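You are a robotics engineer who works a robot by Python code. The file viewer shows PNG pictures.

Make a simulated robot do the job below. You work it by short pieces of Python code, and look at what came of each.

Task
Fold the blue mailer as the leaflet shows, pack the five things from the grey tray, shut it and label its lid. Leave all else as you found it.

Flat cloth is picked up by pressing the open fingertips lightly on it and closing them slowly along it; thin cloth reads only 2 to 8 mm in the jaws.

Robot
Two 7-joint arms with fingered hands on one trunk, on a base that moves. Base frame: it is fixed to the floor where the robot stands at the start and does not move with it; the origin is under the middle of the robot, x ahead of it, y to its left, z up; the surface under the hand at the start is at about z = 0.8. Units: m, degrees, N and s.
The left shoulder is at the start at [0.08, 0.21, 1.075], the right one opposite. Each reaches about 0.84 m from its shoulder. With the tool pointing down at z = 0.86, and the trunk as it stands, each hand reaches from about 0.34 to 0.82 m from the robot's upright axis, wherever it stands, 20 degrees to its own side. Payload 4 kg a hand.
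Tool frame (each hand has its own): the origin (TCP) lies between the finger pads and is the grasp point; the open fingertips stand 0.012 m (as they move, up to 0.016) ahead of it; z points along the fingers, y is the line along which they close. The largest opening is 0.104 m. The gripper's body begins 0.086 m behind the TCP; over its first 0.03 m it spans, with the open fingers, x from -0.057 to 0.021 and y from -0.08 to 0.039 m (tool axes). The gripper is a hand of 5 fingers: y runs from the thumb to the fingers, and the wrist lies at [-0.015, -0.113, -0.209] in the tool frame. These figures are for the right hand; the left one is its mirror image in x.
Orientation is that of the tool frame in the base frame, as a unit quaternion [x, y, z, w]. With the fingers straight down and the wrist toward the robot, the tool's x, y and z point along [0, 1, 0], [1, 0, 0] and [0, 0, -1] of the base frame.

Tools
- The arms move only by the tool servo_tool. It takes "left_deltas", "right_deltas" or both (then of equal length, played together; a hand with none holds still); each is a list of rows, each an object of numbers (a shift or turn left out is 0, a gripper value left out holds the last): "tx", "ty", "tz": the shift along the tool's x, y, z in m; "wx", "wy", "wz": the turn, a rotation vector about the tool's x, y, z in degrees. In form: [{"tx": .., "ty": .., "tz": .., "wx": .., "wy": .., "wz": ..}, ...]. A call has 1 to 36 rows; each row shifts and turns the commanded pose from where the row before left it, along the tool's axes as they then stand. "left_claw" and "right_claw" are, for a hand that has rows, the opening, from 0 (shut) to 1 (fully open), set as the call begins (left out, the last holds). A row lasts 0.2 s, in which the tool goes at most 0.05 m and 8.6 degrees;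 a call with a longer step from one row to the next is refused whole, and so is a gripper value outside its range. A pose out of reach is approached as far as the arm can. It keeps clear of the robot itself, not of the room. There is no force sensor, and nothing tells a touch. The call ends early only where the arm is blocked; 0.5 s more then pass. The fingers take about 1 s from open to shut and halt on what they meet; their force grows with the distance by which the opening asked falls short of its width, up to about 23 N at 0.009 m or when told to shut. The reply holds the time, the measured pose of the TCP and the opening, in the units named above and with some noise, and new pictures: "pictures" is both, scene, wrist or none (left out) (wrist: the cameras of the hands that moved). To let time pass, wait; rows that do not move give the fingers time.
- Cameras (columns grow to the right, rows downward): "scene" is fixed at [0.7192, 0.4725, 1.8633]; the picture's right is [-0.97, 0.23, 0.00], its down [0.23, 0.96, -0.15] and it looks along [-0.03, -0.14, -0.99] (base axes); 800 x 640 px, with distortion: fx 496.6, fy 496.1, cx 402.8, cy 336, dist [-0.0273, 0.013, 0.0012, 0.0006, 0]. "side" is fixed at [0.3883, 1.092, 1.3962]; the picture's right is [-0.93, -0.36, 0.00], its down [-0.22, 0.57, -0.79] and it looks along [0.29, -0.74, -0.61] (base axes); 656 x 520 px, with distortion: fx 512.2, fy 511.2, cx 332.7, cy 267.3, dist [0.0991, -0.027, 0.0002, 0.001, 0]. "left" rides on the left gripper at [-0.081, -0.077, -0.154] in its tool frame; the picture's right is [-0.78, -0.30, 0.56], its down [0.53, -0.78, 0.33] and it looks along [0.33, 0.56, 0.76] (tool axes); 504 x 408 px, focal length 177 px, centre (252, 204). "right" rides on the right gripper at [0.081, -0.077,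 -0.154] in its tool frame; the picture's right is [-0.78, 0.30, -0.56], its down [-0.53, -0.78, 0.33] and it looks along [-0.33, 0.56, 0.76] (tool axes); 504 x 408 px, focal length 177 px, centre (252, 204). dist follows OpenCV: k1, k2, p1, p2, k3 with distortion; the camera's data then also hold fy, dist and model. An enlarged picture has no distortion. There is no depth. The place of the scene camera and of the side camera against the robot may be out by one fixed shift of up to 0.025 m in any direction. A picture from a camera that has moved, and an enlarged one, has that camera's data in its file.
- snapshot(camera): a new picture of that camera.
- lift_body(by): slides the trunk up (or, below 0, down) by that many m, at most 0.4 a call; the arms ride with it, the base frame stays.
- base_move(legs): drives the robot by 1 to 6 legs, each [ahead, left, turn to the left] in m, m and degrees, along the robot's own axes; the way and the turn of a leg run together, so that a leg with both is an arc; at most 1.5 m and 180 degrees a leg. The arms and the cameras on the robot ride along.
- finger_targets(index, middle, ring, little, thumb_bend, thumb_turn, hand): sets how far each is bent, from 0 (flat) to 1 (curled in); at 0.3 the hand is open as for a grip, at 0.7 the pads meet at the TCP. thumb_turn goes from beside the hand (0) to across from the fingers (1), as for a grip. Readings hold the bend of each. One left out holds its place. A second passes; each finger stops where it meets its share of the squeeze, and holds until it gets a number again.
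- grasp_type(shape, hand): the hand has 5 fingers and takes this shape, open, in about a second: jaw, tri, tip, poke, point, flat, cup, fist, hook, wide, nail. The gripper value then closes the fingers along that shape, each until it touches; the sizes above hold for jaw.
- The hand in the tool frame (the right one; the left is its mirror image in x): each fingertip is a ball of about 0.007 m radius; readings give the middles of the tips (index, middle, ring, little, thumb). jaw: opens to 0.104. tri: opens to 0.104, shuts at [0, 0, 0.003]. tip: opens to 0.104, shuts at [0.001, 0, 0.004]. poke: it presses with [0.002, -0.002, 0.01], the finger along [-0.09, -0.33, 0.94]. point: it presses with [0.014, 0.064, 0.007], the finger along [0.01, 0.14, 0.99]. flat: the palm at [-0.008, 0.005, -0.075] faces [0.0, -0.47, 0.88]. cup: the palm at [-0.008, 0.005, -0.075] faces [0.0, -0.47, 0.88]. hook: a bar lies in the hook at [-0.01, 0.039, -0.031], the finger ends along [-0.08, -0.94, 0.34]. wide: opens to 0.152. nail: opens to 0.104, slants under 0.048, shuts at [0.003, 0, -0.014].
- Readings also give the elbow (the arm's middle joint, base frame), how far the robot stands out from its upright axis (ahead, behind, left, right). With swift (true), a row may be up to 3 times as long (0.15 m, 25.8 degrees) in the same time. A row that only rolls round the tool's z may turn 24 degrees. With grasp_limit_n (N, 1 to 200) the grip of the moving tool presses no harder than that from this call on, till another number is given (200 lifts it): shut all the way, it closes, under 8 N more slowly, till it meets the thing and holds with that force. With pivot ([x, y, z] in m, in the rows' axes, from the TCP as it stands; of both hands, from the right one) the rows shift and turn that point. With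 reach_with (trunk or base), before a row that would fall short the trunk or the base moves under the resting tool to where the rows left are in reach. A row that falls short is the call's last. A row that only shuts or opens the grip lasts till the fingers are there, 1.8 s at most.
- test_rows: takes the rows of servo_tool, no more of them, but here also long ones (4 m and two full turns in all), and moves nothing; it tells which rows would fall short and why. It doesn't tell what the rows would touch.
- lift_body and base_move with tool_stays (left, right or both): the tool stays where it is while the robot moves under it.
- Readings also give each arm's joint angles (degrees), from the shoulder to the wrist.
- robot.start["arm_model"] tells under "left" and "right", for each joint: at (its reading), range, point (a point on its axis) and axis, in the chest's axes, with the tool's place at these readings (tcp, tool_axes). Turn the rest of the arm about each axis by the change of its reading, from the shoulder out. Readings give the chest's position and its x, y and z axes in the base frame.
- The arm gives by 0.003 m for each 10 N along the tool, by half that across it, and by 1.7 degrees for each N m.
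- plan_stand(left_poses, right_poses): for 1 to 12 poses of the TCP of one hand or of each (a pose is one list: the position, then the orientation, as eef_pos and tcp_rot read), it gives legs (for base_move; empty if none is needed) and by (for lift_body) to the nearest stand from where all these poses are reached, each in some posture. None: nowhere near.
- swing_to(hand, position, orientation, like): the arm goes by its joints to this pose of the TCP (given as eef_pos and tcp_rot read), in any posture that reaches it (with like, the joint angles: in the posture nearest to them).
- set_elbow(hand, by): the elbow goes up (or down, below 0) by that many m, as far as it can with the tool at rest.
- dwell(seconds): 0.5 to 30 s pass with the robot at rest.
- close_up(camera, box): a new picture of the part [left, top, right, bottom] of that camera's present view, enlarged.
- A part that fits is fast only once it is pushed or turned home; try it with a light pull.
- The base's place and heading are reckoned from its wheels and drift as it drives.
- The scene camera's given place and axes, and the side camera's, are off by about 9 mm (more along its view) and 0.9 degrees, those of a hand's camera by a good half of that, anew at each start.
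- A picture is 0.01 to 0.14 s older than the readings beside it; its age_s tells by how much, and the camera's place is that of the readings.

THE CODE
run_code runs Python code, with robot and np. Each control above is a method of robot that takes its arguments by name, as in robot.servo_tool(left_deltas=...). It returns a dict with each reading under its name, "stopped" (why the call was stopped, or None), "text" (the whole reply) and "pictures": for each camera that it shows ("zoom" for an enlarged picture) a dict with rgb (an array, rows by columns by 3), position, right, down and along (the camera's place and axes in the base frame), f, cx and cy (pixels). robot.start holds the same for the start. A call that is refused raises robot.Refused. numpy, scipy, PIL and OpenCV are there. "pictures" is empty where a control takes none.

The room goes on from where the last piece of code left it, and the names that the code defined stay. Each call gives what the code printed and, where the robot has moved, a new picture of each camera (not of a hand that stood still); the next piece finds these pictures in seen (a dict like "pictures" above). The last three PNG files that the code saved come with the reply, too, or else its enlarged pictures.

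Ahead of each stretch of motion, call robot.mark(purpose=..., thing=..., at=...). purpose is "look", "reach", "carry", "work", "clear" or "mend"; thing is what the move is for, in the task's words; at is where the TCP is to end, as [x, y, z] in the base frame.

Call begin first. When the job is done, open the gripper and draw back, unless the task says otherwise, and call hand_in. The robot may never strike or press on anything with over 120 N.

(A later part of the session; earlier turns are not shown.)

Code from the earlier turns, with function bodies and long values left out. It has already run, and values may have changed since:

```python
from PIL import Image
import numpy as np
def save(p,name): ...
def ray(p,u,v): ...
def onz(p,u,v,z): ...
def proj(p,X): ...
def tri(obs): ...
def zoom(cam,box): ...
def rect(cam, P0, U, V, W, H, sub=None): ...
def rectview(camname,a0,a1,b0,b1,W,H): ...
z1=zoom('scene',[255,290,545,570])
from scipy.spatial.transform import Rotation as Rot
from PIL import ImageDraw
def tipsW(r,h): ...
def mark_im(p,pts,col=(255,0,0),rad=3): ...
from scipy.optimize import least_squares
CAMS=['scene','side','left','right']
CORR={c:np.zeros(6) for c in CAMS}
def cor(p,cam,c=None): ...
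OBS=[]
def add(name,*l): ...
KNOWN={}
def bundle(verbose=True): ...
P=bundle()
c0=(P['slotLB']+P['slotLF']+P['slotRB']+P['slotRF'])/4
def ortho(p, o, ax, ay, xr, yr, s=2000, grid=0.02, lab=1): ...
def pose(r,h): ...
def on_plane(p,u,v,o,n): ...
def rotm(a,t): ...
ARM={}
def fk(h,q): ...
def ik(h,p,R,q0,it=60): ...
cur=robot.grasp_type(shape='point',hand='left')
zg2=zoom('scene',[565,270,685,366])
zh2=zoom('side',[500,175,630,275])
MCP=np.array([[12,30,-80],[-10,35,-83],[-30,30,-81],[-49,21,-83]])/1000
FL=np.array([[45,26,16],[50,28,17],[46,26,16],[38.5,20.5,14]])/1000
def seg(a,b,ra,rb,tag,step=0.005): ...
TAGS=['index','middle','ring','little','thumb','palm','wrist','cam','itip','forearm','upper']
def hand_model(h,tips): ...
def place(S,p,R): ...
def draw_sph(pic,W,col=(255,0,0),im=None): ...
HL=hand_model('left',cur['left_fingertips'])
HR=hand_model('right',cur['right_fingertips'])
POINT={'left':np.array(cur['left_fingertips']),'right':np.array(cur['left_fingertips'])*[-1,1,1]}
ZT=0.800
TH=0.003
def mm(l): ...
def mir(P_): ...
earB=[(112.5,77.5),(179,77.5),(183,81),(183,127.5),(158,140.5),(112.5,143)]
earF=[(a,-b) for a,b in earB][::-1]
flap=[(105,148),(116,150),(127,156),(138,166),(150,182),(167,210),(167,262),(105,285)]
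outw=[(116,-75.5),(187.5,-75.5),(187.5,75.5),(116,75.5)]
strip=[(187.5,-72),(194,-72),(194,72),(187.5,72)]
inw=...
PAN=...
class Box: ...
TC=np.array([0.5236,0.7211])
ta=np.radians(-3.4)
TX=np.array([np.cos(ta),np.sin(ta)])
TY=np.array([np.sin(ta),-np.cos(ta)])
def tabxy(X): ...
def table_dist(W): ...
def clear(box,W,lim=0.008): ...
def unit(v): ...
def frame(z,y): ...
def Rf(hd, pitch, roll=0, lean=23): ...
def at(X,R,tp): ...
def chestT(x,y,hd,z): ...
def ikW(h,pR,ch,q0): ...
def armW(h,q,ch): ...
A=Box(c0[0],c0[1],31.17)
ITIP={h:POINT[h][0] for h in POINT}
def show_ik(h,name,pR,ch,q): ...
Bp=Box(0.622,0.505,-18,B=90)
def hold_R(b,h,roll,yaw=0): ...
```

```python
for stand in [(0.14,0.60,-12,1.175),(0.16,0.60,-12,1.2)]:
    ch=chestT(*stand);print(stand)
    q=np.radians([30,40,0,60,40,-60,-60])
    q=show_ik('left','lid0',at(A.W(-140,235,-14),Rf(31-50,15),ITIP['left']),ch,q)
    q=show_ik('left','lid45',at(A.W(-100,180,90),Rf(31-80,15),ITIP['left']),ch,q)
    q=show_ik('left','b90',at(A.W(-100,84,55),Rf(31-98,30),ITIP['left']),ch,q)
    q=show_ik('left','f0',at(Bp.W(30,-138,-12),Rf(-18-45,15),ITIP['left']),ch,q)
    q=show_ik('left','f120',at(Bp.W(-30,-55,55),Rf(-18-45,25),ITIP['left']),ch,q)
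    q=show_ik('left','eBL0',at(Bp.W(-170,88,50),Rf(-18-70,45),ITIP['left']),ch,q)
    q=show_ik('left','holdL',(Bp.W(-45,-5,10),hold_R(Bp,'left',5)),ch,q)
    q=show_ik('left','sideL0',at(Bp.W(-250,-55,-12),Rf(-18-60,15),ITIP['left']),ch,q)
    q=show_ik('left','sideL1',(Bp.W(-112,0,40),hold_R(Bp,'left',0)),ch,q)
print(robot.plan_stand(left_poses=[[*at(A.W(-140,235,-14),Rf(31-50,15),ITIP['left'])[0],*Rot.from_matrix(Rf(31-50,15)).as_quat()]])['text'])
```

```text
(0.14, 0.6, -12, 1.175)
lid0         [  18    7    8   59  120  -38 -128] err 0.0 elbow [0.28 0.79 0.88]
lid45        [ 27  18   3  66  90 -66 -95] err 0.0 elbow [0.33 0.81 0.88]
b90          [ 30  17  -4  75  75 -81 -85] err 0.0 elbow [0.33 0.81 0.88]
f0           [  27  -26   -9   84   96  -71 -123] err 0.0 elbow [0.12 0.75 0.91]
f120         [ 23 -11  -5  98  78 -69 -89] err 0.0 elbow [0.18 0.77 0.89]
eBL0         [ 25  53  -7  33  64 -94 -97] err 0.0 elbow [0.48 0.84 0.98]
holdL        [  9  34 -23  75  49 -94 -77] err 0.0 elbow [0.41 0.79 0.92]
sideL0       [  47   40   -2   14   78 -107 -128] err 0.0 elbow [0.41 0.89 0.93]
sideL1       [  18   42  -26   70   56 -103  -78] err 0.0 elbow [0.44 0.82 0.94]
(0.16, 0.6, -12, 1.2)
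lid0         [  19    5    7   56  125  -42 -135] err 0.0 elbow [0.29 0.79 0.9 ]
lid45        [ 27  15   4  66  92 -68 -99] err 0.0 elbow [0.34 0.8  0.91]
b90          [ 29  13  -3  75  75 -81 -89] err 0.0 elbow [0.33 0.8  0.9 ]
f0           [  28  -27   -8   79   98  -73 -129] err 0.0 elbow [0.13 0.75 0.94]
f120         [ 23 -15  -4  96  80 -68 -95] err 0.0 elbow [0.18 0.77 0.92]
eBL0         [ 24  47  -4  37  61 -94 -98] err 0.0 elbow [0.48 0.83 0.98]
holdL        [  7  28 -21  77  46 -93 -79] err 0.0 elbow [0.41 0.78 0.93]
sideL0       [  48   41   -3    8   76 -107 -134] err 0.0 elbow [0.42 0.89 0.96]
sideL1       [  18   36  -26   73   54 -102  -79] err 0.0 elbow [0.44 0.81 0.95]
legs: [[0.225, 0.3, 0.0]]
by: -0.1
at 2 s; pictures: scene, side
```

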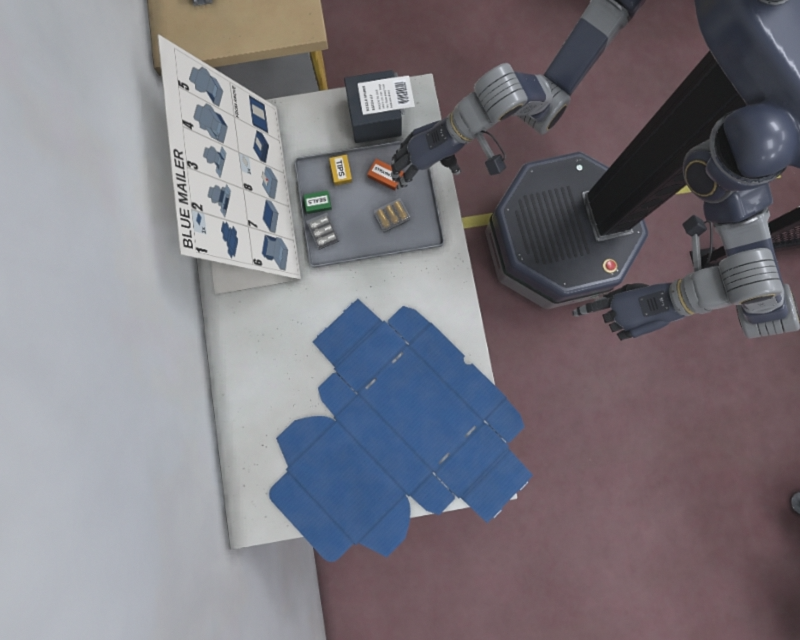

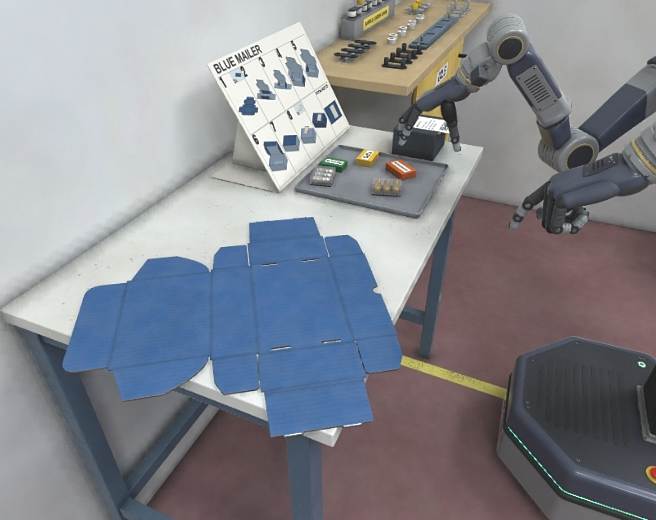

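```python
robot.mark(purpose='reach',thing='blue mailer',at=[0.72,0.53,1.02])
cur=robot.lift_body(by=0.10)
cur=robot.base_move(legs=[[0.11,0.61,-12]]);print(cur['text'])
```

```text
t: 7.7
left_eef_pos: [0.5439, 0.9364, 1.0624]
left_tcp_rot: [0.773, 0.634, -0.002, 0.001]
left_opening: 0.0
left_shape: point
left_bend: [0.28, 1.0, 1.0, 1.0, 0.99, 0.87]
left_fingertips: [[-0.0137, 0.0632, 0.0], [0.01, -0.0065, -0.0568], [0.0244, -0.0099, -0.0631], [0.0369, -0.0097, -0.0665], [-0.018, 0.031, -0.0272]]
left_joint angles: [-74.3, -66.7, 136.0, 123.2, 87.3, -103.6, 5.9]
left_elbow: [0.2588, 1.0561, 1.0426]
right_eef_pos: [0.7291, 0.5373, 1.0238]
right_tcp_rot: [0.773, 0.634, -0.001, 0.0]
right_opening: 0.1034
right_shape: jaw
right_bend: [0.3, 0.3, 0.3, 0.3, 0.3, 0.97]
right_fingertips: [[0.0065, 0.0577, 0.0029], [-0.0109, 0.0593, 0.004], [-0.0284, 0.0588, -0.0001], [-0.0434, 0.0564, -0.0189], [-0.0005, -0.0586, 0.0019]]
right_joint angles: [-35.1, 58.5, 2.3, 78.5, -22.0, -103.6, 21.7]
right_elbow: [0.4359, 0.4768, 1.0019]
trunk travel left (down, up): [-0.55, 0.29]
robot x, y, heading: [0.1736, 0.5969, -11.2]
stands out: [0.634, 0.27, 0.53, 0.298]
chest position: [0.1757, 0.6002, 1.1745]
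chest axes: [[0.9806, -0.1958, -0.0018], [0.1958, 0.9806, -0.0017], [0.002, 0.0013, 1.0]]
at 8 s; pictures: scene, right, left, side
```

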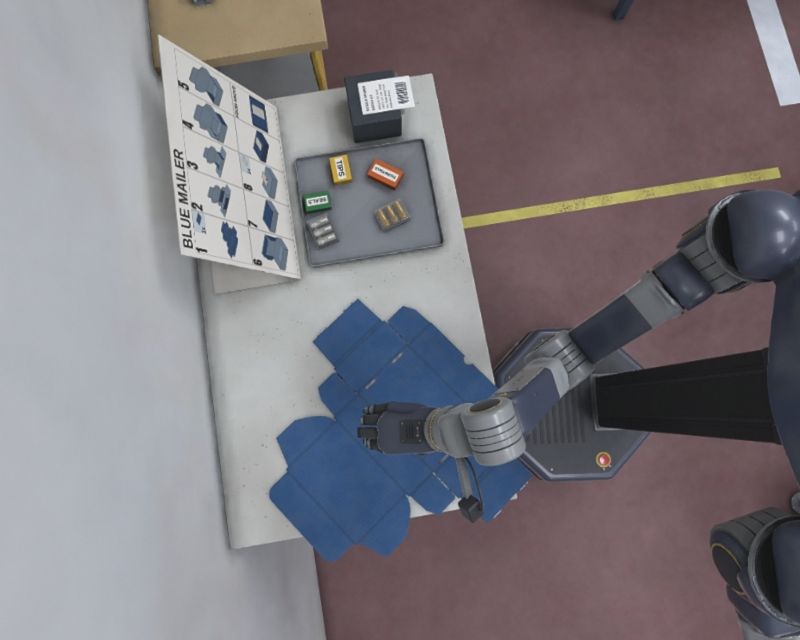

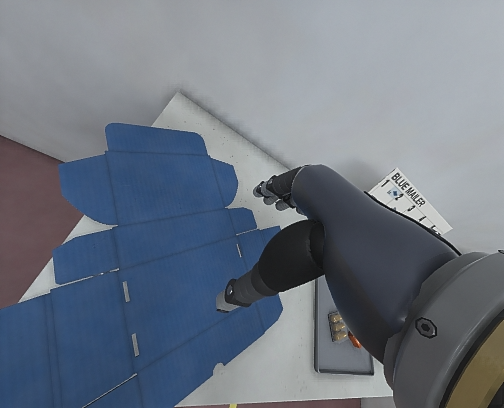

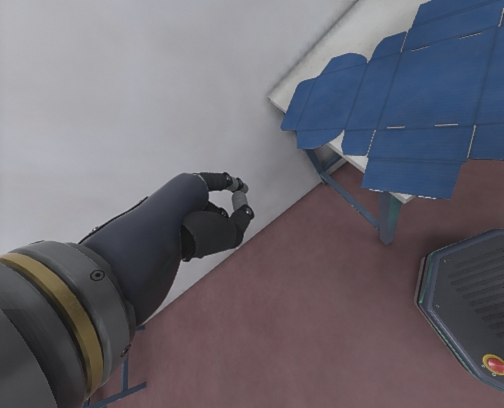

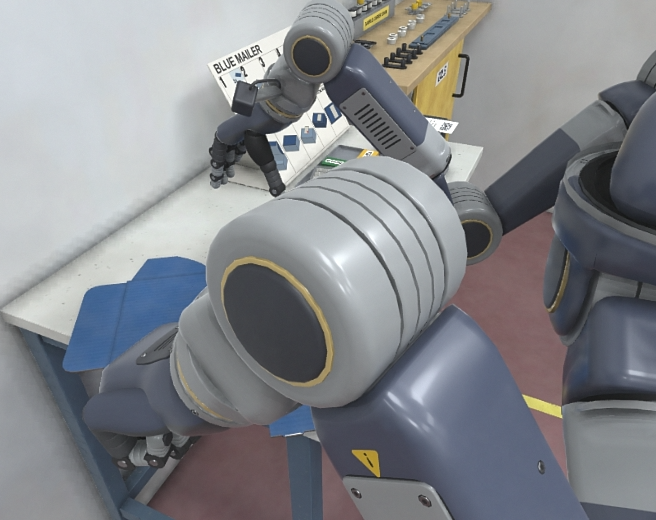

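```python
y1=zoom('right',[40,110,290,400]); A.draw(cor(y1,'right')).save('a.png')
y2=zoom('left',[270,0,504,210]); A.draw(cor(y2,'left')).save('b.png')
y3=zoom('side',[195,110,305,205]); mark_im(cor(y3,'side'),tipsW(cur,'right')).save('c.png')
```

```text
at 8 s; pictures: a.png, b.png, c.png
```

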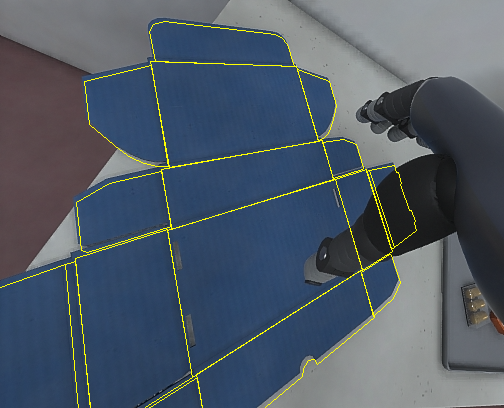

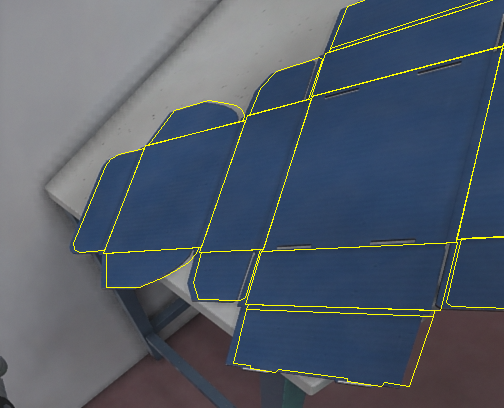

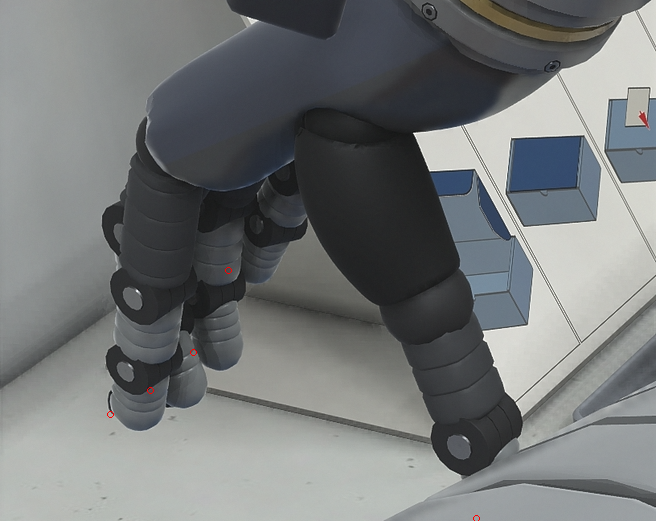

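```python
def up2(p,name,k=2):
    Image.fromarray(p['rgb']).resize((p['rgb'].shape[1]*k,p['rgb'].shape[0]*k),Image.BICUBIC).save(name)
up2(y1,'a.png');up2(y2,'b.png')
y4=zoom('left',[205,160,280,230]);y5=zoom('right',[205,160,330,325]);y6=zoom('scene',[345,390,425,460])
im=np.zeros((640,504+800,3),np.uint8)
im=np.hstack([np.vstack([np.array(mark_im(cor(y4,'left'),tipsW(cur,'left'))),np.array(mark_im(cor(y5,'right'),tipsW(cur,'right')))]),np.vstack([np.array(mark_im(cor(y6,'scene'),tipsW(cur,'right'))),np.zeros((176,800,3),np.uint8)])])
Image.fromarray(im).save('c.png')
```

```text
at 8 s; pictures: a.png, b.png, c.png
```

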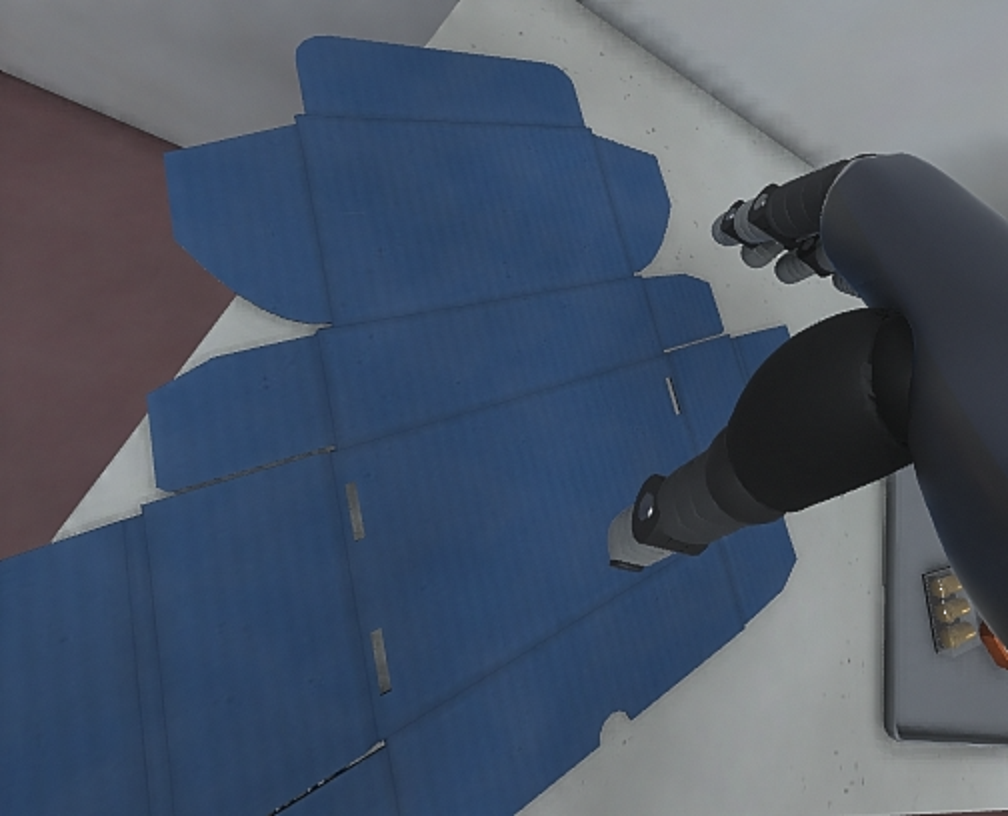

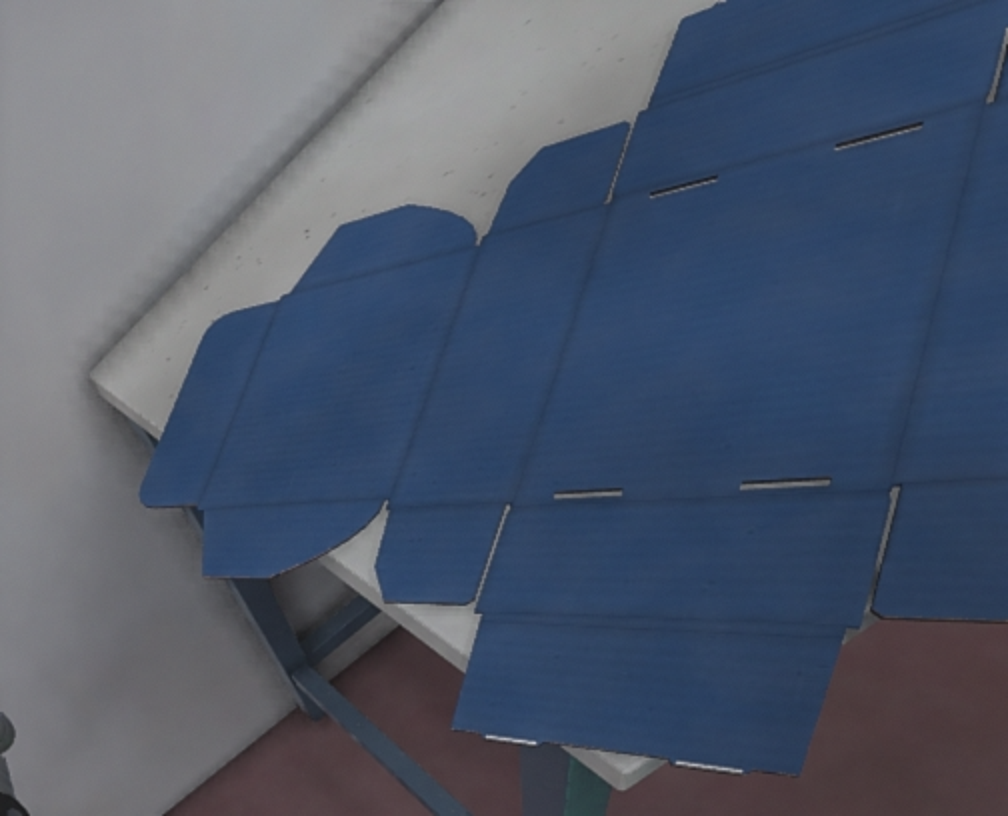

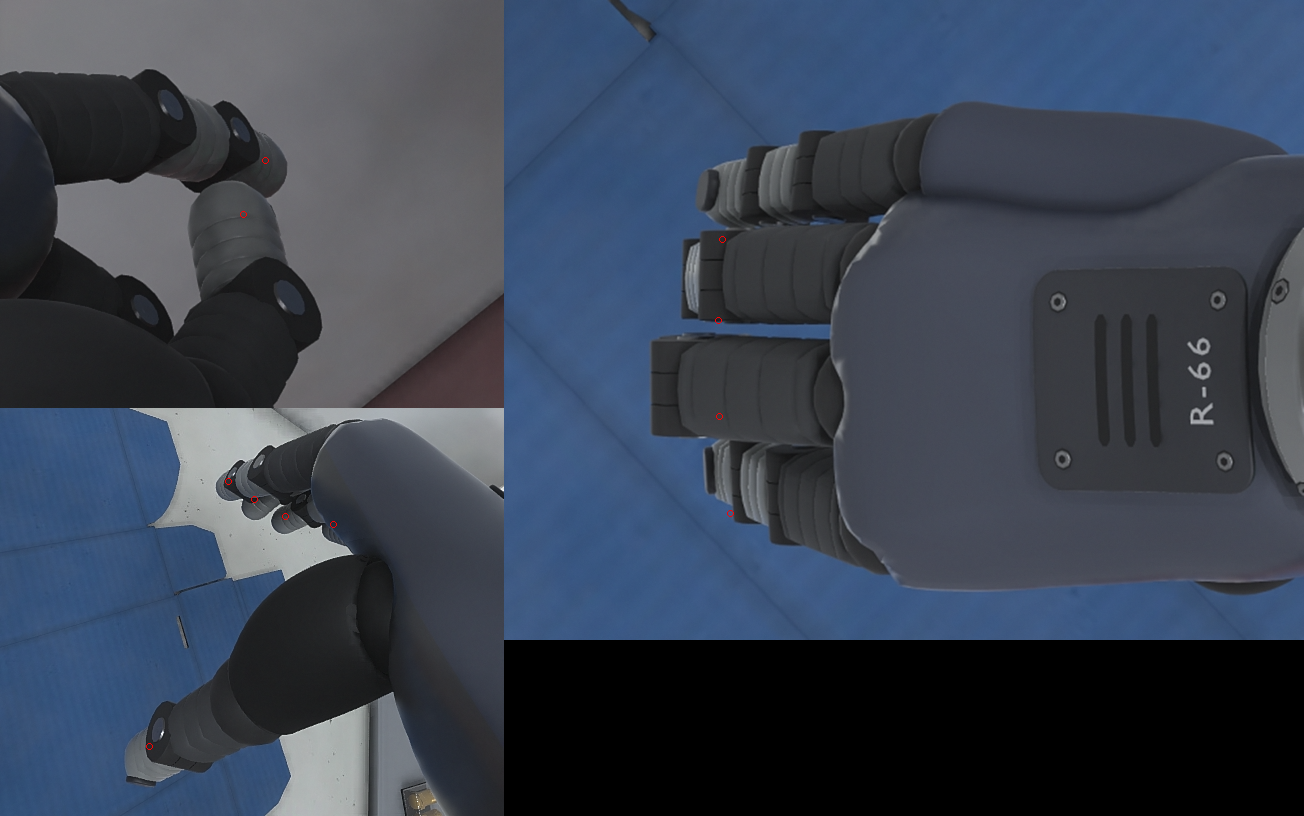

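```python
DR={0:np.zeros(3),1:np.zeros(3)};PIV={0:np.zeros(3),1:np.array([0.1736,0.5969,0])};STAND=1
def Dm(s,d=None):
    d=DR[s] if d is None else d;R=rotm(np.array([0,0,1.]),d[2]);return R,PIV[s]-R@PIV[s]+[d[0],d[1],0]
def toW(X,s=None,d=None):
    R,t=Dm(STAND if s is None else s,d);return np.array(X)@R.T+t
def cw(p,cam,s=None,c=None,d=None):
    q=cor(p,cam,c)
    if cam in('left','right'):
        R,t=Dm(STAND if s is None else s,d);q['position']=R@q['position']+t
        for k in('right','down','along'):q[k]=R@q[k]
    return q
OB=[(*o,0) for o in OBS];KN={k:(v,0) for k,v in KNOWN.items()}
def add(name,*l):
    for cam,p,u,v in l: OB.append((name,cam,{k:w for k,w in p.items() if k!='rgb'},u,v,STAND))
def h2(u,v): return (u/2-.25,v/2-.25)
for n,uv in dict(Lflap1=(165,153),Lflap2=(174,240),lidL=(295,115),lidR=(591,128),Rflap1=(654,155),LBear1=(147,396),LoutB=(141,505),slotLB=(355,512),slotLF=(381,660),slotRB=(673,395),bBL=(335,449),bFL=(384,743),RFear1=(796,557),FwR=(745,627),RinB=(787,326),RBear1=(710,283)).items(): add(n,('right',y1,*h2(*uv)))
for n,uv in dict(Lflap1=(203,574),Lflap2=(272,576),Rflap1=(339,226),Rflap2=(410,205),LinB=(453,728),LinF=(801,773),LoutB=(476,612),LoutF=(861,627),slotLB=(588,494),slotLF=(785,484),slotRB=(684,186),slotRF=(879,136),RBear1=(544,146),LBear1=(385,602),RinB=(681,19),bBL=(508,506),bFL=(896,487)).items(): add(n,('left',y2,*h2(*uv)))
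tl=tipsW(cur,'left');tr=tipsW(cur,'right')
KN.update(Lin1=(tl[0],1),Lth1=(tl[4],1),Rin1=(tr[0],1),Rri1=(tr[2],1),Rth1=(tr[4],1),Rli1=(tr[3],1),Rmi1=(tr[1],1))
add('Lin1',('left',y4,255,165));add('Lth1',('left',y4,232,222))
add('Rin1',('right',y5,230,487-408),('side',y3,138,404),('scene',y6,736-504,478));add('Rri1',('right',y5,286,520-408),('side',y3,217,346));add('Rth1',('right',y5,148,756-408));add('Rli1',('scene',y6,729-504,193));add('Rmi1',('side',y3,182,383),('right',y5,256,507-408))
FLAT=set(P)-{'tabcorFR'}
def bundle(verbose=True):
    global P
    names=sorted({o[0] for o in OB if o[0] not in KN});sts=[s for s in DR if s>0];n0=24+3*len(sts)
    X0=[P[n] if n in P else tri([(cw(o[2],o[1],o[5]),o[3],o[4]) for o in OB if o[0]==n])[0] for n in names]
    groups={}
    for o in OB: groups.setdefault((o[1],o[2]['f'],o[2]['cx'],o[2]['cy'],tuple(o[2]['position']),o[5]),[]).append(o)
    fl=[i for i,n in enumerate(names) if n in FLAT]
    def res(x,det=False):
        C={c:x[6*i:6*i+6] for i,c in enumerate(CAMS)};D={0:np.zeros(3),**{s:x[24+3*i:27+3*i] for i,s in enumerate(sts)}}
        XX=x[n0:].reshape(-1,3);Q=dict(zip(names,XX));Q.update({k:toW(v,s,D[s]) for k,(v,s) in KN.items()})
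        out=[]
        for key,g in groups.items():
            cam=key[0];q=cw(g[0][2],cam,key[5],C[cam],D[key[5]]);X=np.array([Q[o[0]] for o in g])
            dist=np.linalg.norm(X-q['position'],axis=1);sig=np.hypot(1.0,np.array([0.001 if o[0] in KN else 0.0005 for o in g])*q['f']/dist)
            e=(proj(q,X)-np.array([o[3:5] for o in g]))/sig[:,None];out.append(e.ravel())
            if det:
                for o,ee in zip(g,e):
                    if np.abs(ee).max()>2:print(o[0],cam,ee)
        for c in CAMS:
            fx=c in('scene','side');out+=[C[c][:3]/(0.014 if fx else np.array([.003,.003,.006])),C[c][3:]/np.radians(0.6 if fx else 0.35)]
        out.append((XX[fl,2]-XX[fl,2].mean())/0.001)
        for s in sts: out.append(D[s]/[.03,.03,.03])
        return np.concatenate(out)
    s=least_squares(res,np.concatenate([*[CORR[c] for c in CAMS],*[DR[k] for k in sts],np.ravel(X0)]),loss='soft_l1',x_scale=0.01)
    res(s.x,verbose)
    for i,c in enumerate(CAMS):
        CORR[c]=s.x[6*i:6*i+6];print(c,CORR[c][:3],np.degrees(CORR[c][3:]))
    for i,k in enumerate(sts): DR[k]=s.x[24+3*i:27+3*i];print('drift',k,DR[k][:2],np.degrees(DR[k][2]))
    P=dict(zip(names,s.x[n0:].reshape(-1,3)))
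bundle()
c0=(P['slotLB']+P['slotLF']+P['slotRB']+P['slotRF'])/4
ud=(P['slotRB']+P['slotRF']-P['slotLB']-P['slotLF']);ud[2]=0;ud/=np.linalg.norm(ud);vd=np.cross([0,0,1],ud)
print(c0,np.degrees(np.arctan2(vd[1],vd[0])),np.mean([P[n][2] for n in FLAT]))
for k in ['LinB','LinF','RinB','RinF','lidL','lidR','slotLB','slotRF','Lflap1','RFear1','tabcorFR']: v=P[k];print(k,np.round([(v-c0)@ud*1000,(v-c0)@vd*1000,v[2]*1000],1))
```

```text
Lli scene [-0.3853 -2.4545]
Rth scene [-2.1797 -2.0835]
scene [ 0.0173  0.0142 -0.0003] [-0.0268 -0.3749 -0.2059]
side [0.0062 0.0178 0.0047] [ 0.2376  0.2049 -0.0598]
left [ 0.0043 -0.0006 -0.0116] [ 0.1245 -0.3412 -0.1361]
right [ 0.0011 -0.0006  0.0098] [-0.3826  0.1746 -0.4297]
drift 1 [-0.0068 -0.0061] 0.05870840729869103
[0.6741 0.4916 0.8029] 31.339310175621893 0.8027855483223078
LinB [-262.6   68.   803.3]
LinF [-262.   -68.3  802.7]
RinB [262.5  68.6 802.8]
RinF [262.6 -67.8 802.9]
lidL [-105.3  290.3  802.6]
lidR [104.6 290.6 802.5]
slotLB [-109.6   39.2  802.9]
slotRF [109.5 -39.2 802.9]
Lflap1 [-166.4  261.   803. ]
RFear1 [ 182.4 -126.7  802.8]
tabcorFR [ 537.  -568.2  799.5]
at 8 s; pictures: none, as the robot has not moved
```

```python
from scipy.interpolate import PchipInterpolator
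from scipy.spatial.transform import Slerp
ZT=0.7998
A=Box(c0[0],c0[1],31.34);TC=TC+[-0.001,-0.001]
def poseW(h,r=None):
    p,R=pose(r or cur,h);D,t=Dm(STAND);return D@p+t,D@R
def tipsWW(h,r=None): return toW(tipsW(r or cur,h))
def chestW():
    D,t=Dm(STAND);return D@np.array(cur['chest position'])+t,D@np.array(cur['chest axes']).T
def qnow(h): return np.radians(cur[h+'_joint angles'])
def HM(h): return hand_model(h,cur[h+'_fingertips'])
CMD={h:poseW(h) for h in('left','right')}
def sync(*hs):
    for h in hs or('left','right'): CMD[h]=poseW(h)
def ang(Ra,Rb): return np.degrees(np.linalg.norm(Rot.from_matrix(Ra.T@Rb).as_rotvec()))
def path(start,wps,v=0.04,w=7.5,n=None,tp=(0,0,0),ease=True):
    """smooth path through poses; tp: the tool point that is splined"""
    W=[start]+list(wps);tp=np.array(tp,float);X=np.array([p+R@tp for p,R in W])
    vs=np.broadcast_to(v,len(W)-1)
    dt=[max(np.linalg.norm(X[i+1]-X[i])/vs[i],np.linalg.norm(W[i+1][0]-W[i][0])/0.042,ang(W[i][1],W[i+1][1])/w,1e-3) for i in range(len(W)-1)]
    T=np.r_[0,np.cumsum(dt)];f=PchipInterpolator(T,X);sl=Slerp(T,Rot.from_matrix([R for p,R in W]))
    N=n or max(1,int(np.ceil(T[-1]+(1 if ease else 0))))
    while True:
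        wt=np.ones(N)
        if ease and N>2: wt[0]=wt[-1]=.5
        ts=np.clip(np.cumsum(wt)/wt.sum()*T[-1],0,T[-1]);Rs=sl(ts).as_matrix();out=[(x-R@tp,R) for x,R in zip(f(ts),Rs)]
        L=[start]+out
        if all(np.linalg.norm(a[0]-b[0])<0.049 and ang(a[1],b[1])<8.4 for a,b in zip(L,L[1:])): return out
        N+=1
def rows(start,pth):
    o=[];p0,R0=start
    for p,R in pth:
        t=R0.T@(p-p0);w=np.degrees(Rot.from_matrix(R0.T@R).as_rotvec())
        o.append(dict(zip(('tx','ty','tz','wx','wy','wz'),map(float,[*t,*w]))));p0,R0=p,R
    return o
def report(hs=('left','right')):
    for h in hs:
        p,R=poseW(h);print(h,'tcp',p,'off mm',np.round((p-CMD[h][0])*1000,1),'deg',round(ang(R,CMD[h][1]),1),'open',cur[h+'_opening'],'q',np.round(cur[h+'_joint angles']).astype(int),'elbow',np.round(cur[h+'_elbow'],2))
def go(left=None,right=None,lc=None,rc=None,quiet=False,**kw):
    global cur
    n=max(len(left or []),len(right or []));Pp={}
    for h,pth in(('left',left),('right',right)):
        if pth: Pp[h]=list(pth)+[pth[-1]]*(n-len(pth))
    k=int(np.ceil(n/36));m=int(np.ceil(n/k))
    for i in range(0,n,m):
        a=dict(kw)
        for h in Pp: a[h+'_deltas']=rows(CMD[h],Pp[h][i:i+m])
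        if lc is not None and i==0:a['left_claw']=lc
        if rc is not None and i==0:a['right_claw']=rc
        cur=robot.servo_tool(**a)
        for h in Pp: CMD[h]=Pp[h][i:i+m][-1]
        if cur['stopped']:
            print('STOPPED',cur['stopped']);report(Pp);return False
    if not quiet: report(Pp)
    return True
def test(left=None,right=None):
    n=max(len(left or []),len(right or []));a={}
    for h,pth in(('left',left),('right',right)):
        if pth:
            pth=list(pth)+[pth[-1]]*(n-len(pth));k=int(np.ceil(n/36));a[h+'_deltas']=rows(CMD[h],pth[::-1][::k][::-1])
    print(robot.test_rows(**a)['text'])
def mark(purpose,thing,pR):
    D,t=Dm(STAND);p=pR[0] if isinstance(pR,tuple) else pR
    robot.mark(purpose=purpose,thing=thing,at=[round(float(x),3) for x in D.T@(p-t)])
def swing(h,pR,like=None):
    global cur
    D,t=Dm(STAND);a=dict(hand=h,position=list(map(float,D.T@(pR[0]-t))),orientation=list(map(float,Rot.from_matrix(D.T@pR[1]).as_quat())))
    if like is not None:a['like']=[float(x) for x in like]
    cur=robot.swing_to(**a);CMD[h]=pR;print(cur['stopped']);report([h])
def gap(Wa,Wb):
    d=np.linalg.norm(Wa[:,None,:3]-Wb[None,:,:3],axis=2)-Wa[:,None,3]-Wb[None,:,3];i,j=np.unravel_index(d.argmin(),d.shape)
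    return round(d.min()*1000),TAGS[int(Wa[i,4])],TAGS[int(Wb[j,4])]
def check(h,pth,box,S=None,other=None,step=1,q=None,lim=0.008):
    S=HM(h) if S is None else S;q=qnow(h) if q is None else q;ch=chestW()
    for i,pR in enumerate(pth):
        q,e=ikW(h,pR,ch,q)
        if i%step and i!=len(pth)-1: continue
        W=np.vstack([place(S,*pR),armW(h,q,ch)]);b=box[i] if isinstance(box,list) else box
        print(i,np.round(np.degrees(q)).astype(int),'IK!%.3f'%e if e>.001 else '',clear(b,W,lim),gap(W,other) if other is not None else '')
    return q
def touch(b,keys,S,pR,n):
    # shift the pose along n till the hand just touches the panels
    p,R=pR;p=p-n*0.06
    for _ in range(40):
        D=b.dist(place(S,p,R));d=min(D[k].min() for k in keys)
        if abs(d)<1e-4:break
        p=p+n*d
    return p,R
ITIP={'left':np.array(cur['left_fingertips'][0])};POINT={'left':np.array(cur['left_fingertips']),'right':np.array(cur['left_fingertips'])*[-1,1,1]};ITIP['right']=POINT['right'][0]
SP={h:hand_model(h,POINT[h]) for h in POINT}
def back_pose(th):
    r=np.interp(th,[0,20,45,65,85],[205,195,150,100,56]);psi=np.interp(th,[0,30,60,85],[-78,-85,-97,-102]);pit=np.interp(th,[0,30,60,90],[8,5,12,30])
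    b=A.w(B=th);R=Rf(A.hd+psi,pit);n=b.frames()['B'][0][:,2]
    return touch(b,['B','lid','flL','eBL','tuck'],SP['left'],at(b.pt('B',np.interp(th,[0,30],[-100,-95]),75+r,-8.5),R,ITIP['left']),n),b
ths=[0,10,20,30,45,55,65,75,85,95,110,125]
PB=[back_pose(t) for t in ths]
q=check('left',[p for p,b in PB],[b for p,b in PB],q=np.radians([30,30,0,60,90,-66,-95]),lim=0.02)
for (p,b),t in zip(PB,ths): print(t,np.round(A.B(p[0]+p[1]@ITIP['left'])))
def jaw_tips(h,op):
    a=np.array([[6,59,3],[-11,59,4],[-28,60,0],[-43,57,-19],[0,-60,2]]);b=np.array([[6,7,4],[-11,7,4],[-27,8,0],[-42,10,-12],[0,-8,3]])
    t=(a*op+b*(1-op))/1000;t[:,2]+=0.016*op*(1-op)
    return t*([-1,1,1] if h=='left' else 1)
S6=hand_model('right',jaw_tips('right',.6))
for th in (110,120,130): print(th,clear(A.w(B=th),place(S6,A.W(40,-5,17),hold_R(A,'right',30)),0.03))
```

```text
0 [  31   44   17    3   94  -76 -137] IK!0.016 index-flL:0.0 itip-flL:7.3 itip-lid:9.8 index-lid:10.3 itip-tuck:15.1 palm-flL:15.3 itip-table:15.4 
1 [  31   46   22    3   87  -79 -134] IK!0.005 index-flL:0.1 itip-flL:8.0 itip-lid:10.0 index-lid:10.2 palm-flL:14.6 itip-table:16.4 itip-tuck:18.0 
2 [  27   42   23   17   87  -82 -124]  index-flL:0.0 itip-flL:7.8 index-lid:9.3 itip-lid:9.3 palm-flL:13.8 
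3 [  22   34   23   34   89  -83 -115]  index-flL:-0.0 itip-flL:7.2 index-lid:8.1 itip-lid:8.1 palm-flL:13.1 middle-flL:13.9 
4 [  20   28   21   50   87  -86 -103]  index-flL:0.0 itip-flL:5.6 index-lid:6.5 itip-lid:6.5 palm-flL:12.7 middle-flL:14.5 thumb-flL:15.4 
5 [ 19  24  19  58  86 -88 -99]  index-flL:-0.0 itip-flL:2.5 itip-lid:3.2 index-lid:3.6 thumb-flL:10.3 palm-flL:12.1 middle-flL:16.7 
6 [ 18  21  17  65  83 -88 -96]  index-flL:0.0 itip-flL:0.9 itip-lid:1.4 index-lid:2.0 thumb-flL:6.6 palm-flL:14.1 thumb-eBL:16.3 
7 [ 18  18  14  71  79 -89 -92]  index-flL:0.0 itip-flL:0.0 itip-lid:0.1 index-lid:0.8 itip-B:3.0 thumb-eBL:5.7 thumb-flL:8.2 
8 [ 18  17  12  74  74 -89 -90]  itip-B:-0.0 index-B:1.4 index-eBL:2.0 itip-eBL:2.6 index-lid:3.1 itip-lid:3.1 index-flL:3.2 
9 [ 18  15  10  79  71 -89 -86]  itip-B:-0.0 index-B:3.0 thumb-eBL:3.9 index-eBL:4.1 index-lid:4.3 itip-eBL:4.3 itip-lid:4.3 
10 [ 18  12   9  82  72 -88 -85]  itip-B:-0.0 thumb-eBL:2.5 index-B:5.4 index-eBL:6.5 itip-eBL:6.5 itip-lid:6.8 index-lid:7.0 
11 [ 17  10   9  84  72 -87 -86]  itip-B:-0.0 thumb-eBL:0.3 index-B:7.4 itip-eBL:8.0 index-eBL:8.3 itip-lid:8.7 index-lid:9.6 
0 [-100.  280.  -20.]
10 [-98. 276.  14.]
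20 [-97. 266.  48.]
30 [-95. 239.  72.]
45 [-95. 194.  95.]
55 [-95. 158.  96.]
65 [-95. 127.  87.]
75 [-95. 104.  75.]
85 [-95.  89.  57.]
95 [-95.  79.  58.]
110 [-95.  64.  57.]
125 [-95.  50.  52.]
110 itip-base:-2.5 itip-table:0.5 thumb-base:0.6 thumb-table:3.6 middle-base:5.5 middle-table:8.5 index-base:10.5
120 itip-base:-2.5 palm-lid:-1.0 itip-table:0.5 thumb-base:0.6 little-lid:1.0 thumb-table:3.6 middle-base:5.5
130 wrist-flR:-24.7 wrist-lid:-23.8 wrist-tuck:-19.1 palm-lid:-14.1 little-lid:-8.7 ring-lid:-3.8 little-B:-2.6
at 8 s; pictures: none, as the robot has not moved
```

```python
def back_pose(th):
    r=np.interp(th,[0,20,45,65,85],[192,188,150,100,56]);psi=np.interp(th,[0,30,60,85],[-64,-82,-97,-103]);pit=np.interp(th,[0,30,60,90],[10,5,12,32])
    b=A.w(B=th);R=Rf(A.hd+psi,pit);n=b.frames()['B'][0][:,2]
    return touch(b,['B','lid','flL','eBL','tuck'],SP['left'],at(b.pt('B',np.interp(th,[0,25],[-112,-95]),75+r,-8.5),R,ITIP['left']),n),b
PB=[back_pose(t) for t in ths]
p0,R0=PB[0][0];e0=R0@unit([0,.39,.92])
under=(p0-[0,0,.008],R0);out=(under[0]-e0*0.075-[0,0,.012],R0);hi=(out[0]+[-.03,.04,.20],R0)
q=check('left',[hi,out,under]+[p for p,b in PB[:5]],[A]*3+[b for p,b in PB],q=np.radians([20,20,10,60,90,-66,-110]),lim=0.03)
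print(hi[0],out[0]);qh,_=ikW('left',hi,chestW(),np.radians([20,20,10,60,90,-66,-110]));print(np.degrees(qh))
RH=hold_R(A,'right',28);hold_hi=(A.W(40,-22,40),RH)
pr_=path(CMD['right'],[(A.W(45,-40,110),Rot.from_matrix(RH).as_matrix()),hold_hi])
check('right',pr_,A,S6,step=3);test(right=pr_)
```

```text
0 [ 33   9  18  90  89 -72 -83]   
1 [  29   15   18   43  102  -71 -126]  itip-flL:24.6 index-flL:27.0 
2 [  23   25   17   29  107  -65 -133]  index-flL:7.9 itip-flL:17.5 itip-table:17.8 middle-flL:20.0 palm-flL:23.2 itip-lid:23.7 index-table:24.7 
3 [  22   24   18   33  106  -64 -131]  index-flL:-0.0 itip-flL:9.5 middle-flL:14.8 itip-lid:16.4 itip-table:17.8 index-lid:19.1 palm-flL:19.4 
4 [  24   28   16   33  102  -69 -126]  index-flL:0.0 itip-flL:11.3 middle-flL:13.1 itip-table:13.8 itip-lid:15.7 index-lid:16.3 palm-flL:16.7 
5 [  25   31   14   34   99  -73 -120]  index-flL:0.0 itip-flL:11.3 middle-flL:13.0 index-lid:13.1 itip-lid:13.1 palm-flL:13.4 thumb-flL:25.5 
6 [  25   30   13   39   98  -78 -115]  index-flL:0.0 itip-flL:8.6 index-lid:9.5 itip-lid:9.5 middle-flL:12.1 palm-flL:12.4 thumb-flL:21.7 
7 [  25   26    9   52   93  -81 -103]  index-flL:-0.0 itip-flL:6.6 index-lid:7.5 itip-lid:7.5 palm-flL:12.5 middle-flL:14.6 thumb-flL:16.0 
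[0.7301 0.8361 0.9171] [0.7601 0.7961 0.7171]
[ 32.5952   8.7403  18.4116  89.5364  88.9303 -72.2474 -83.0459]
0 [ -35   57    3   81  -21 -103   17]   
3 [ -29   49    7   96   -7 -102   -8]   
6 [ -22   44   10  101   11 -102  -31]   
9 [ -13   41    9   99   29 -104  -52]   
12 [  -4   41    3   93   44 -106  -73]   
15 [   4   42   -7   83   56 -108  -93]   
18 [  11   45  -20   72   64 -108 -113]   
20 [  11   43  -26   65   64  -98 -120]   
every row is in reach
right fingertips at the last pose, as now bent (base frame): [[0.649, 0.497, 0.834], [0.661, 0.506, 0.841], [0.673, 0.513, 0.853], [0.677, 0.514, 0.877], [0.714, 0.4, 0.838]]
at 8 s; pictures: scene, side
```

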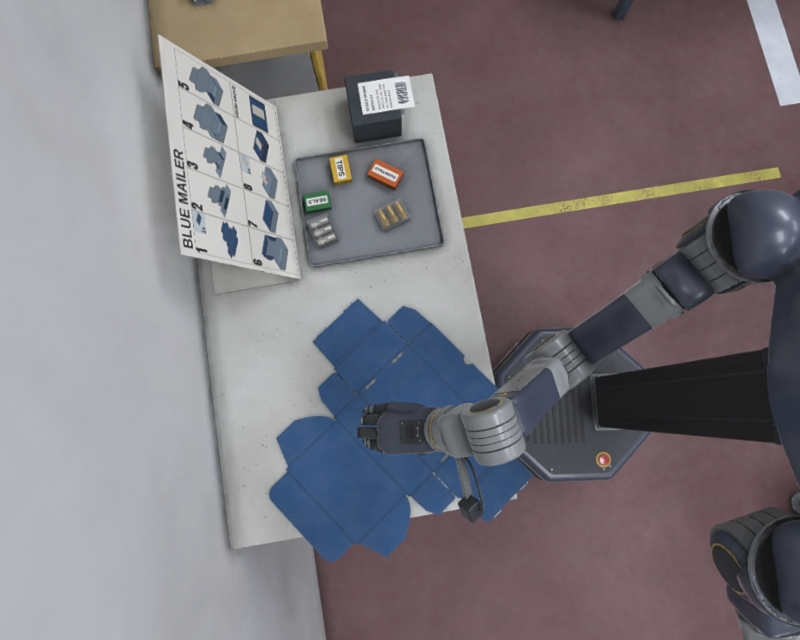

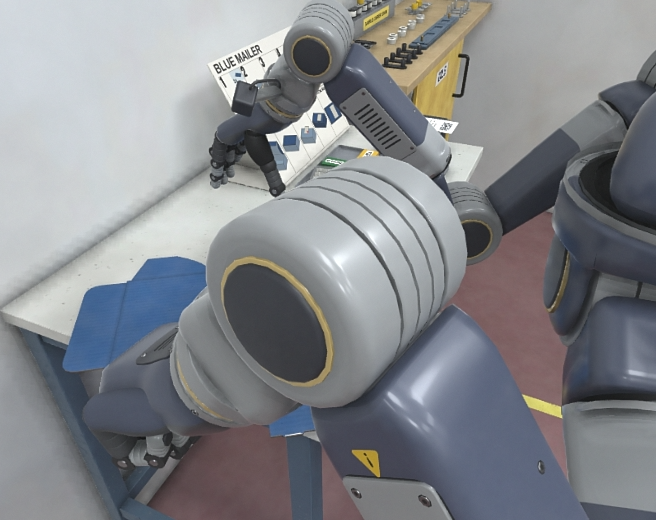

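```python
mark('reach','blue mailer (lid overhang and bottom)',under)
swing('left',hi,np.degrees(qh))
pr_=path(CMD['right'],[hold_hi])
pl_=path(CMD['left'],[(out[0]+[0,0,.03],R0),(out[0]+e0*.02,R0),under],v=[.03,.015,.012],n=len(pr_))
check('left',pl_,A,step=3,lim=0.02);test(left=pl_,right=pr_)
```

```text
None
left tcp [0.7302 0.8362 0.9164] off mm [ 0.1  0.1 -0.7] deg 0.2 open 0.0 q [ -13   34   93   90   60 -101  -91] elbow [0.44 0.7  0.93]
0 [-14  31  91  87  62 -97 -92]   
3 [ -15   24   88   74   70  -88 -104]   
6 [  -9   22   81   60   73  -84 -115]   
9 [   0   24   74   47   72  -82 -124]  itip-flL:10.0 index-flL:13.9 
12 [   6   26   70   38   72  -80 -129]  index-flL:19.5 
15 [   7   28   67   34   72  -77 -131]  index-flL:12.6 itip-flL:19.4 
18 [   8   31   64   30   73  -74 -133]  index-flL:7.9 itip-flL:17.5 itip-table:17.8 
every row is in reach
left fingertips at the last pose, as now bent (base frame): [[0.851, 0.731, 0.769], [0.791, 0.798, 0.741], [0.794, 0.814, 0.743], [0.797, 0.826, 0.744], [0.815, 0.75, 0.757]]
right fingertips at the last pose, as now bent (base frame): [[0.649, 0.497, 0.834], [0.662, 0.506, 0.841], [0.673, 0.513, 0.853], [0.678, 0.514, 0.877], [0.714, 0.4, 0.838]]
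at 13 s; pictures: scene, left, side
```

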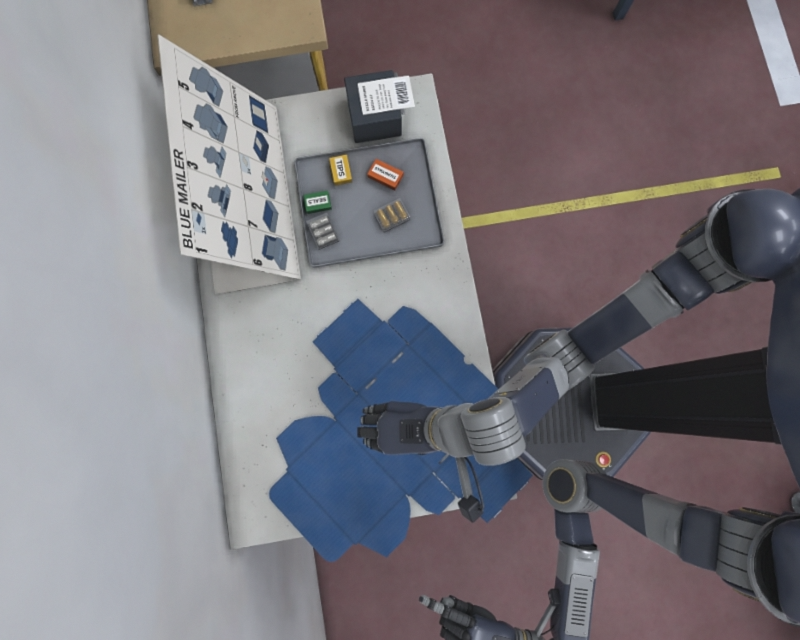

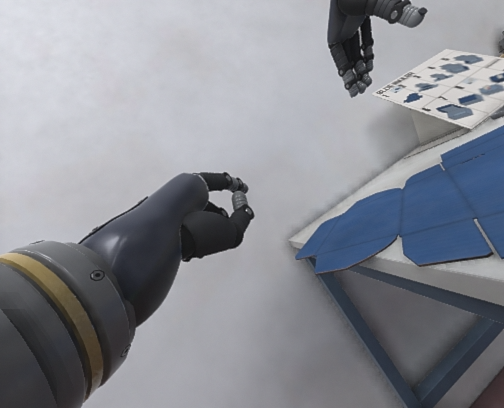

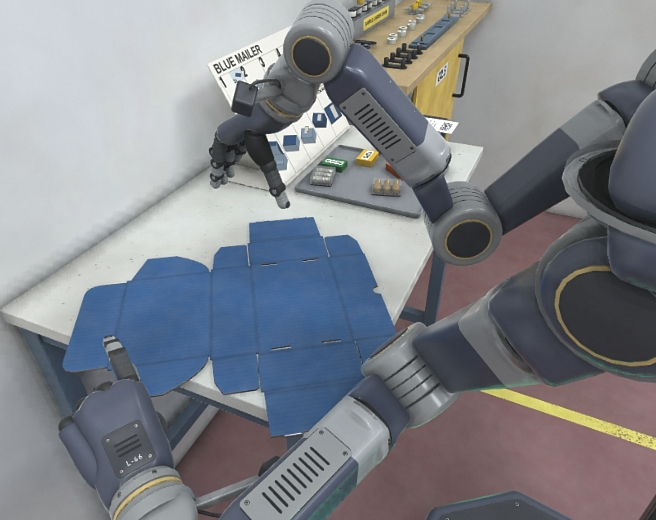

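```python
go(left=pl_,right=pr_,rc=0.6)
print(cur['right_fingertips'],cur['right_bend'],cur['chest position'])
print(np.round(A.B(tipsWW('right')),1))
```

```text
left tcp [0.8228 0.7554 0.7156] off mm [ 0.6 -0.8 -0.4] deg 0.2 open 0.0 q [   5   36   85   30   55  -78 -135] elbow [0.46 0.75 0.93]
right tcp [0.6761 0.4438 0.8385] off mm [ 0.1 -2.1 -1.3] deg 0.2 open 0.0637 q [  -1   40   -4   66   49 -105 -124] elbow [0.39 0.34 0.93]
[[0.0052, 0.0376, 0.0032], [-0.0114, 0.0381, 0.004], [-0.0273, 0.0387, -0.0002], [-0.0424, 0.041, -0.012], [-0.0001, -0.0384, 0.0025]] [0.46, 0.46, 0.46, 0.46, 0.45, 0.99] [0.1777, 0.5991, 1.1744]
[[  4.3 -26.1  33.4]
 [  3.8 -11.   40.4]
 [  3.2   1.   51.6]
 [  0.9   8.9  69.1]
 [ 80.3 -21.9  36.6]]
at 17 s; pictures: scene, right, left, side
```

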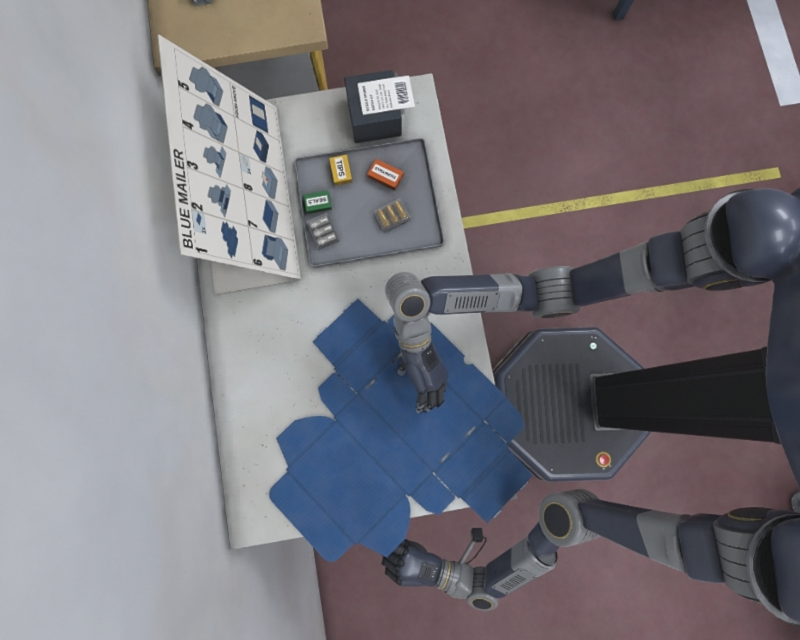

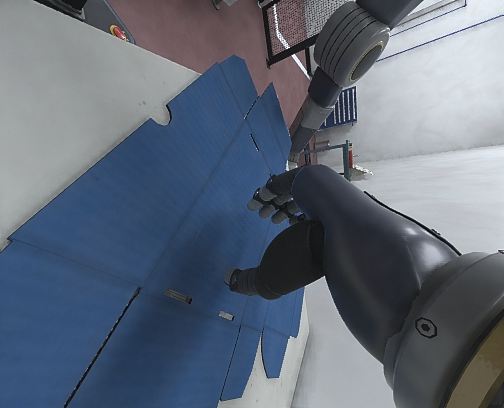

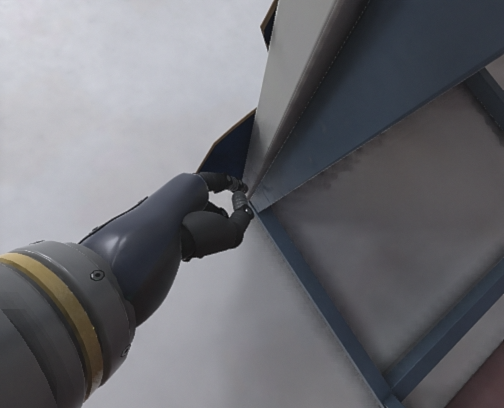

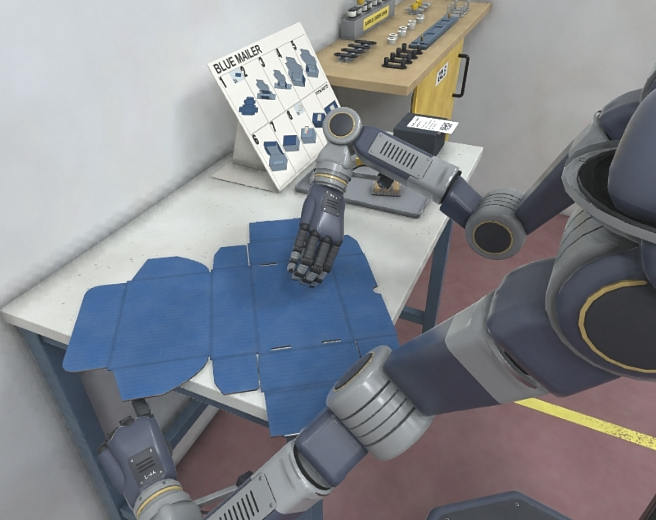

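```python
T6=np.array(cur['right_fingertips'])
def level(R,T,i=0,j=4):
    d=R@(T[i]-T[j]);dh=unit([d[0],d[1],0]);ax=np.cross(unit(d),dh)
    return Rot.from_rotvec(ax).as_matrix()@R
RH2=level(RH,T6);mid6=(T6[0]+T6[4])/2
hold=at(A.W(42,-24,8.8),RH2,mid6)
mark('reach','blue mailer (hold the bottom down)',hold)
go(right=path(CMD['right'],[hold],v=0.008))
print(cur['right_fingertips'],cur['right_bend']);print(np.round(A.B(tipsWW('right')),1))
mark('work','blue mailer (fold the back wall up)',PB[4][0])
pl_=path(CMD['left'],[p for p,b in PB[:5]],v=0.018,w=5,tp=ITIP['left'])
go(left=pl_);report(['right']);print(cur['left_fingertips'][0],cur['right_fingertips'])
```

```text
right tcp [0.6769 0.4418 0.8165] off mm [ 0.9 -2.1  4.2] deg 0.4 open 0.0634 q [   0   39   -3   61   50 -103 -128] elbow [0.38 0.34 0.93]
[[0.0054, 0.0398, 0.0039], [-0.0114, 0.0381, 0.004], [-0.0273, 0.0387, -0.0002], [-0.0424, 0.041, -0.012], [-0.0019, -0.0377, 0.0032]] [0.45, 0.46, 0.46, 0.46, 0.46, 1.0]
[[  4.  -26.3  12.3]
 [  6.  -11.4  20.1]
 [  5.9   0.6  31.3]
 [  4.3   8.3  48.9]
 [ 81.6 -20.3  13.3]]
left tcp [0.7838 0.7087 0.8384] off mm [-1.5 -0.6 -1.4] deg 0.5 open 0.0961 q [  -3   40   78   53   49 -102 -109] elbow [0.48 0.72 0.94]
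right tcp [0.6778 0.4427 0.8164] off mm [ 1.8 -1.2  4.1] deg 0.4 open 0.0614 q [   0   40   -3   61   50 -103 -128] elbow [0.38 0.34 0.93]
[-0.0143, 0.0631, -0.0011] [[0.0058, 0.0381, 0.0035], [-0.0114, 0.0381, 0.004], [-0.0273, 0.0387, -0.0002], [-0.0424, 0.041, -0.012], [-0.0006, -0.0392, 0.0032]]
at 21 s; pictures: scene, right, left, side
```

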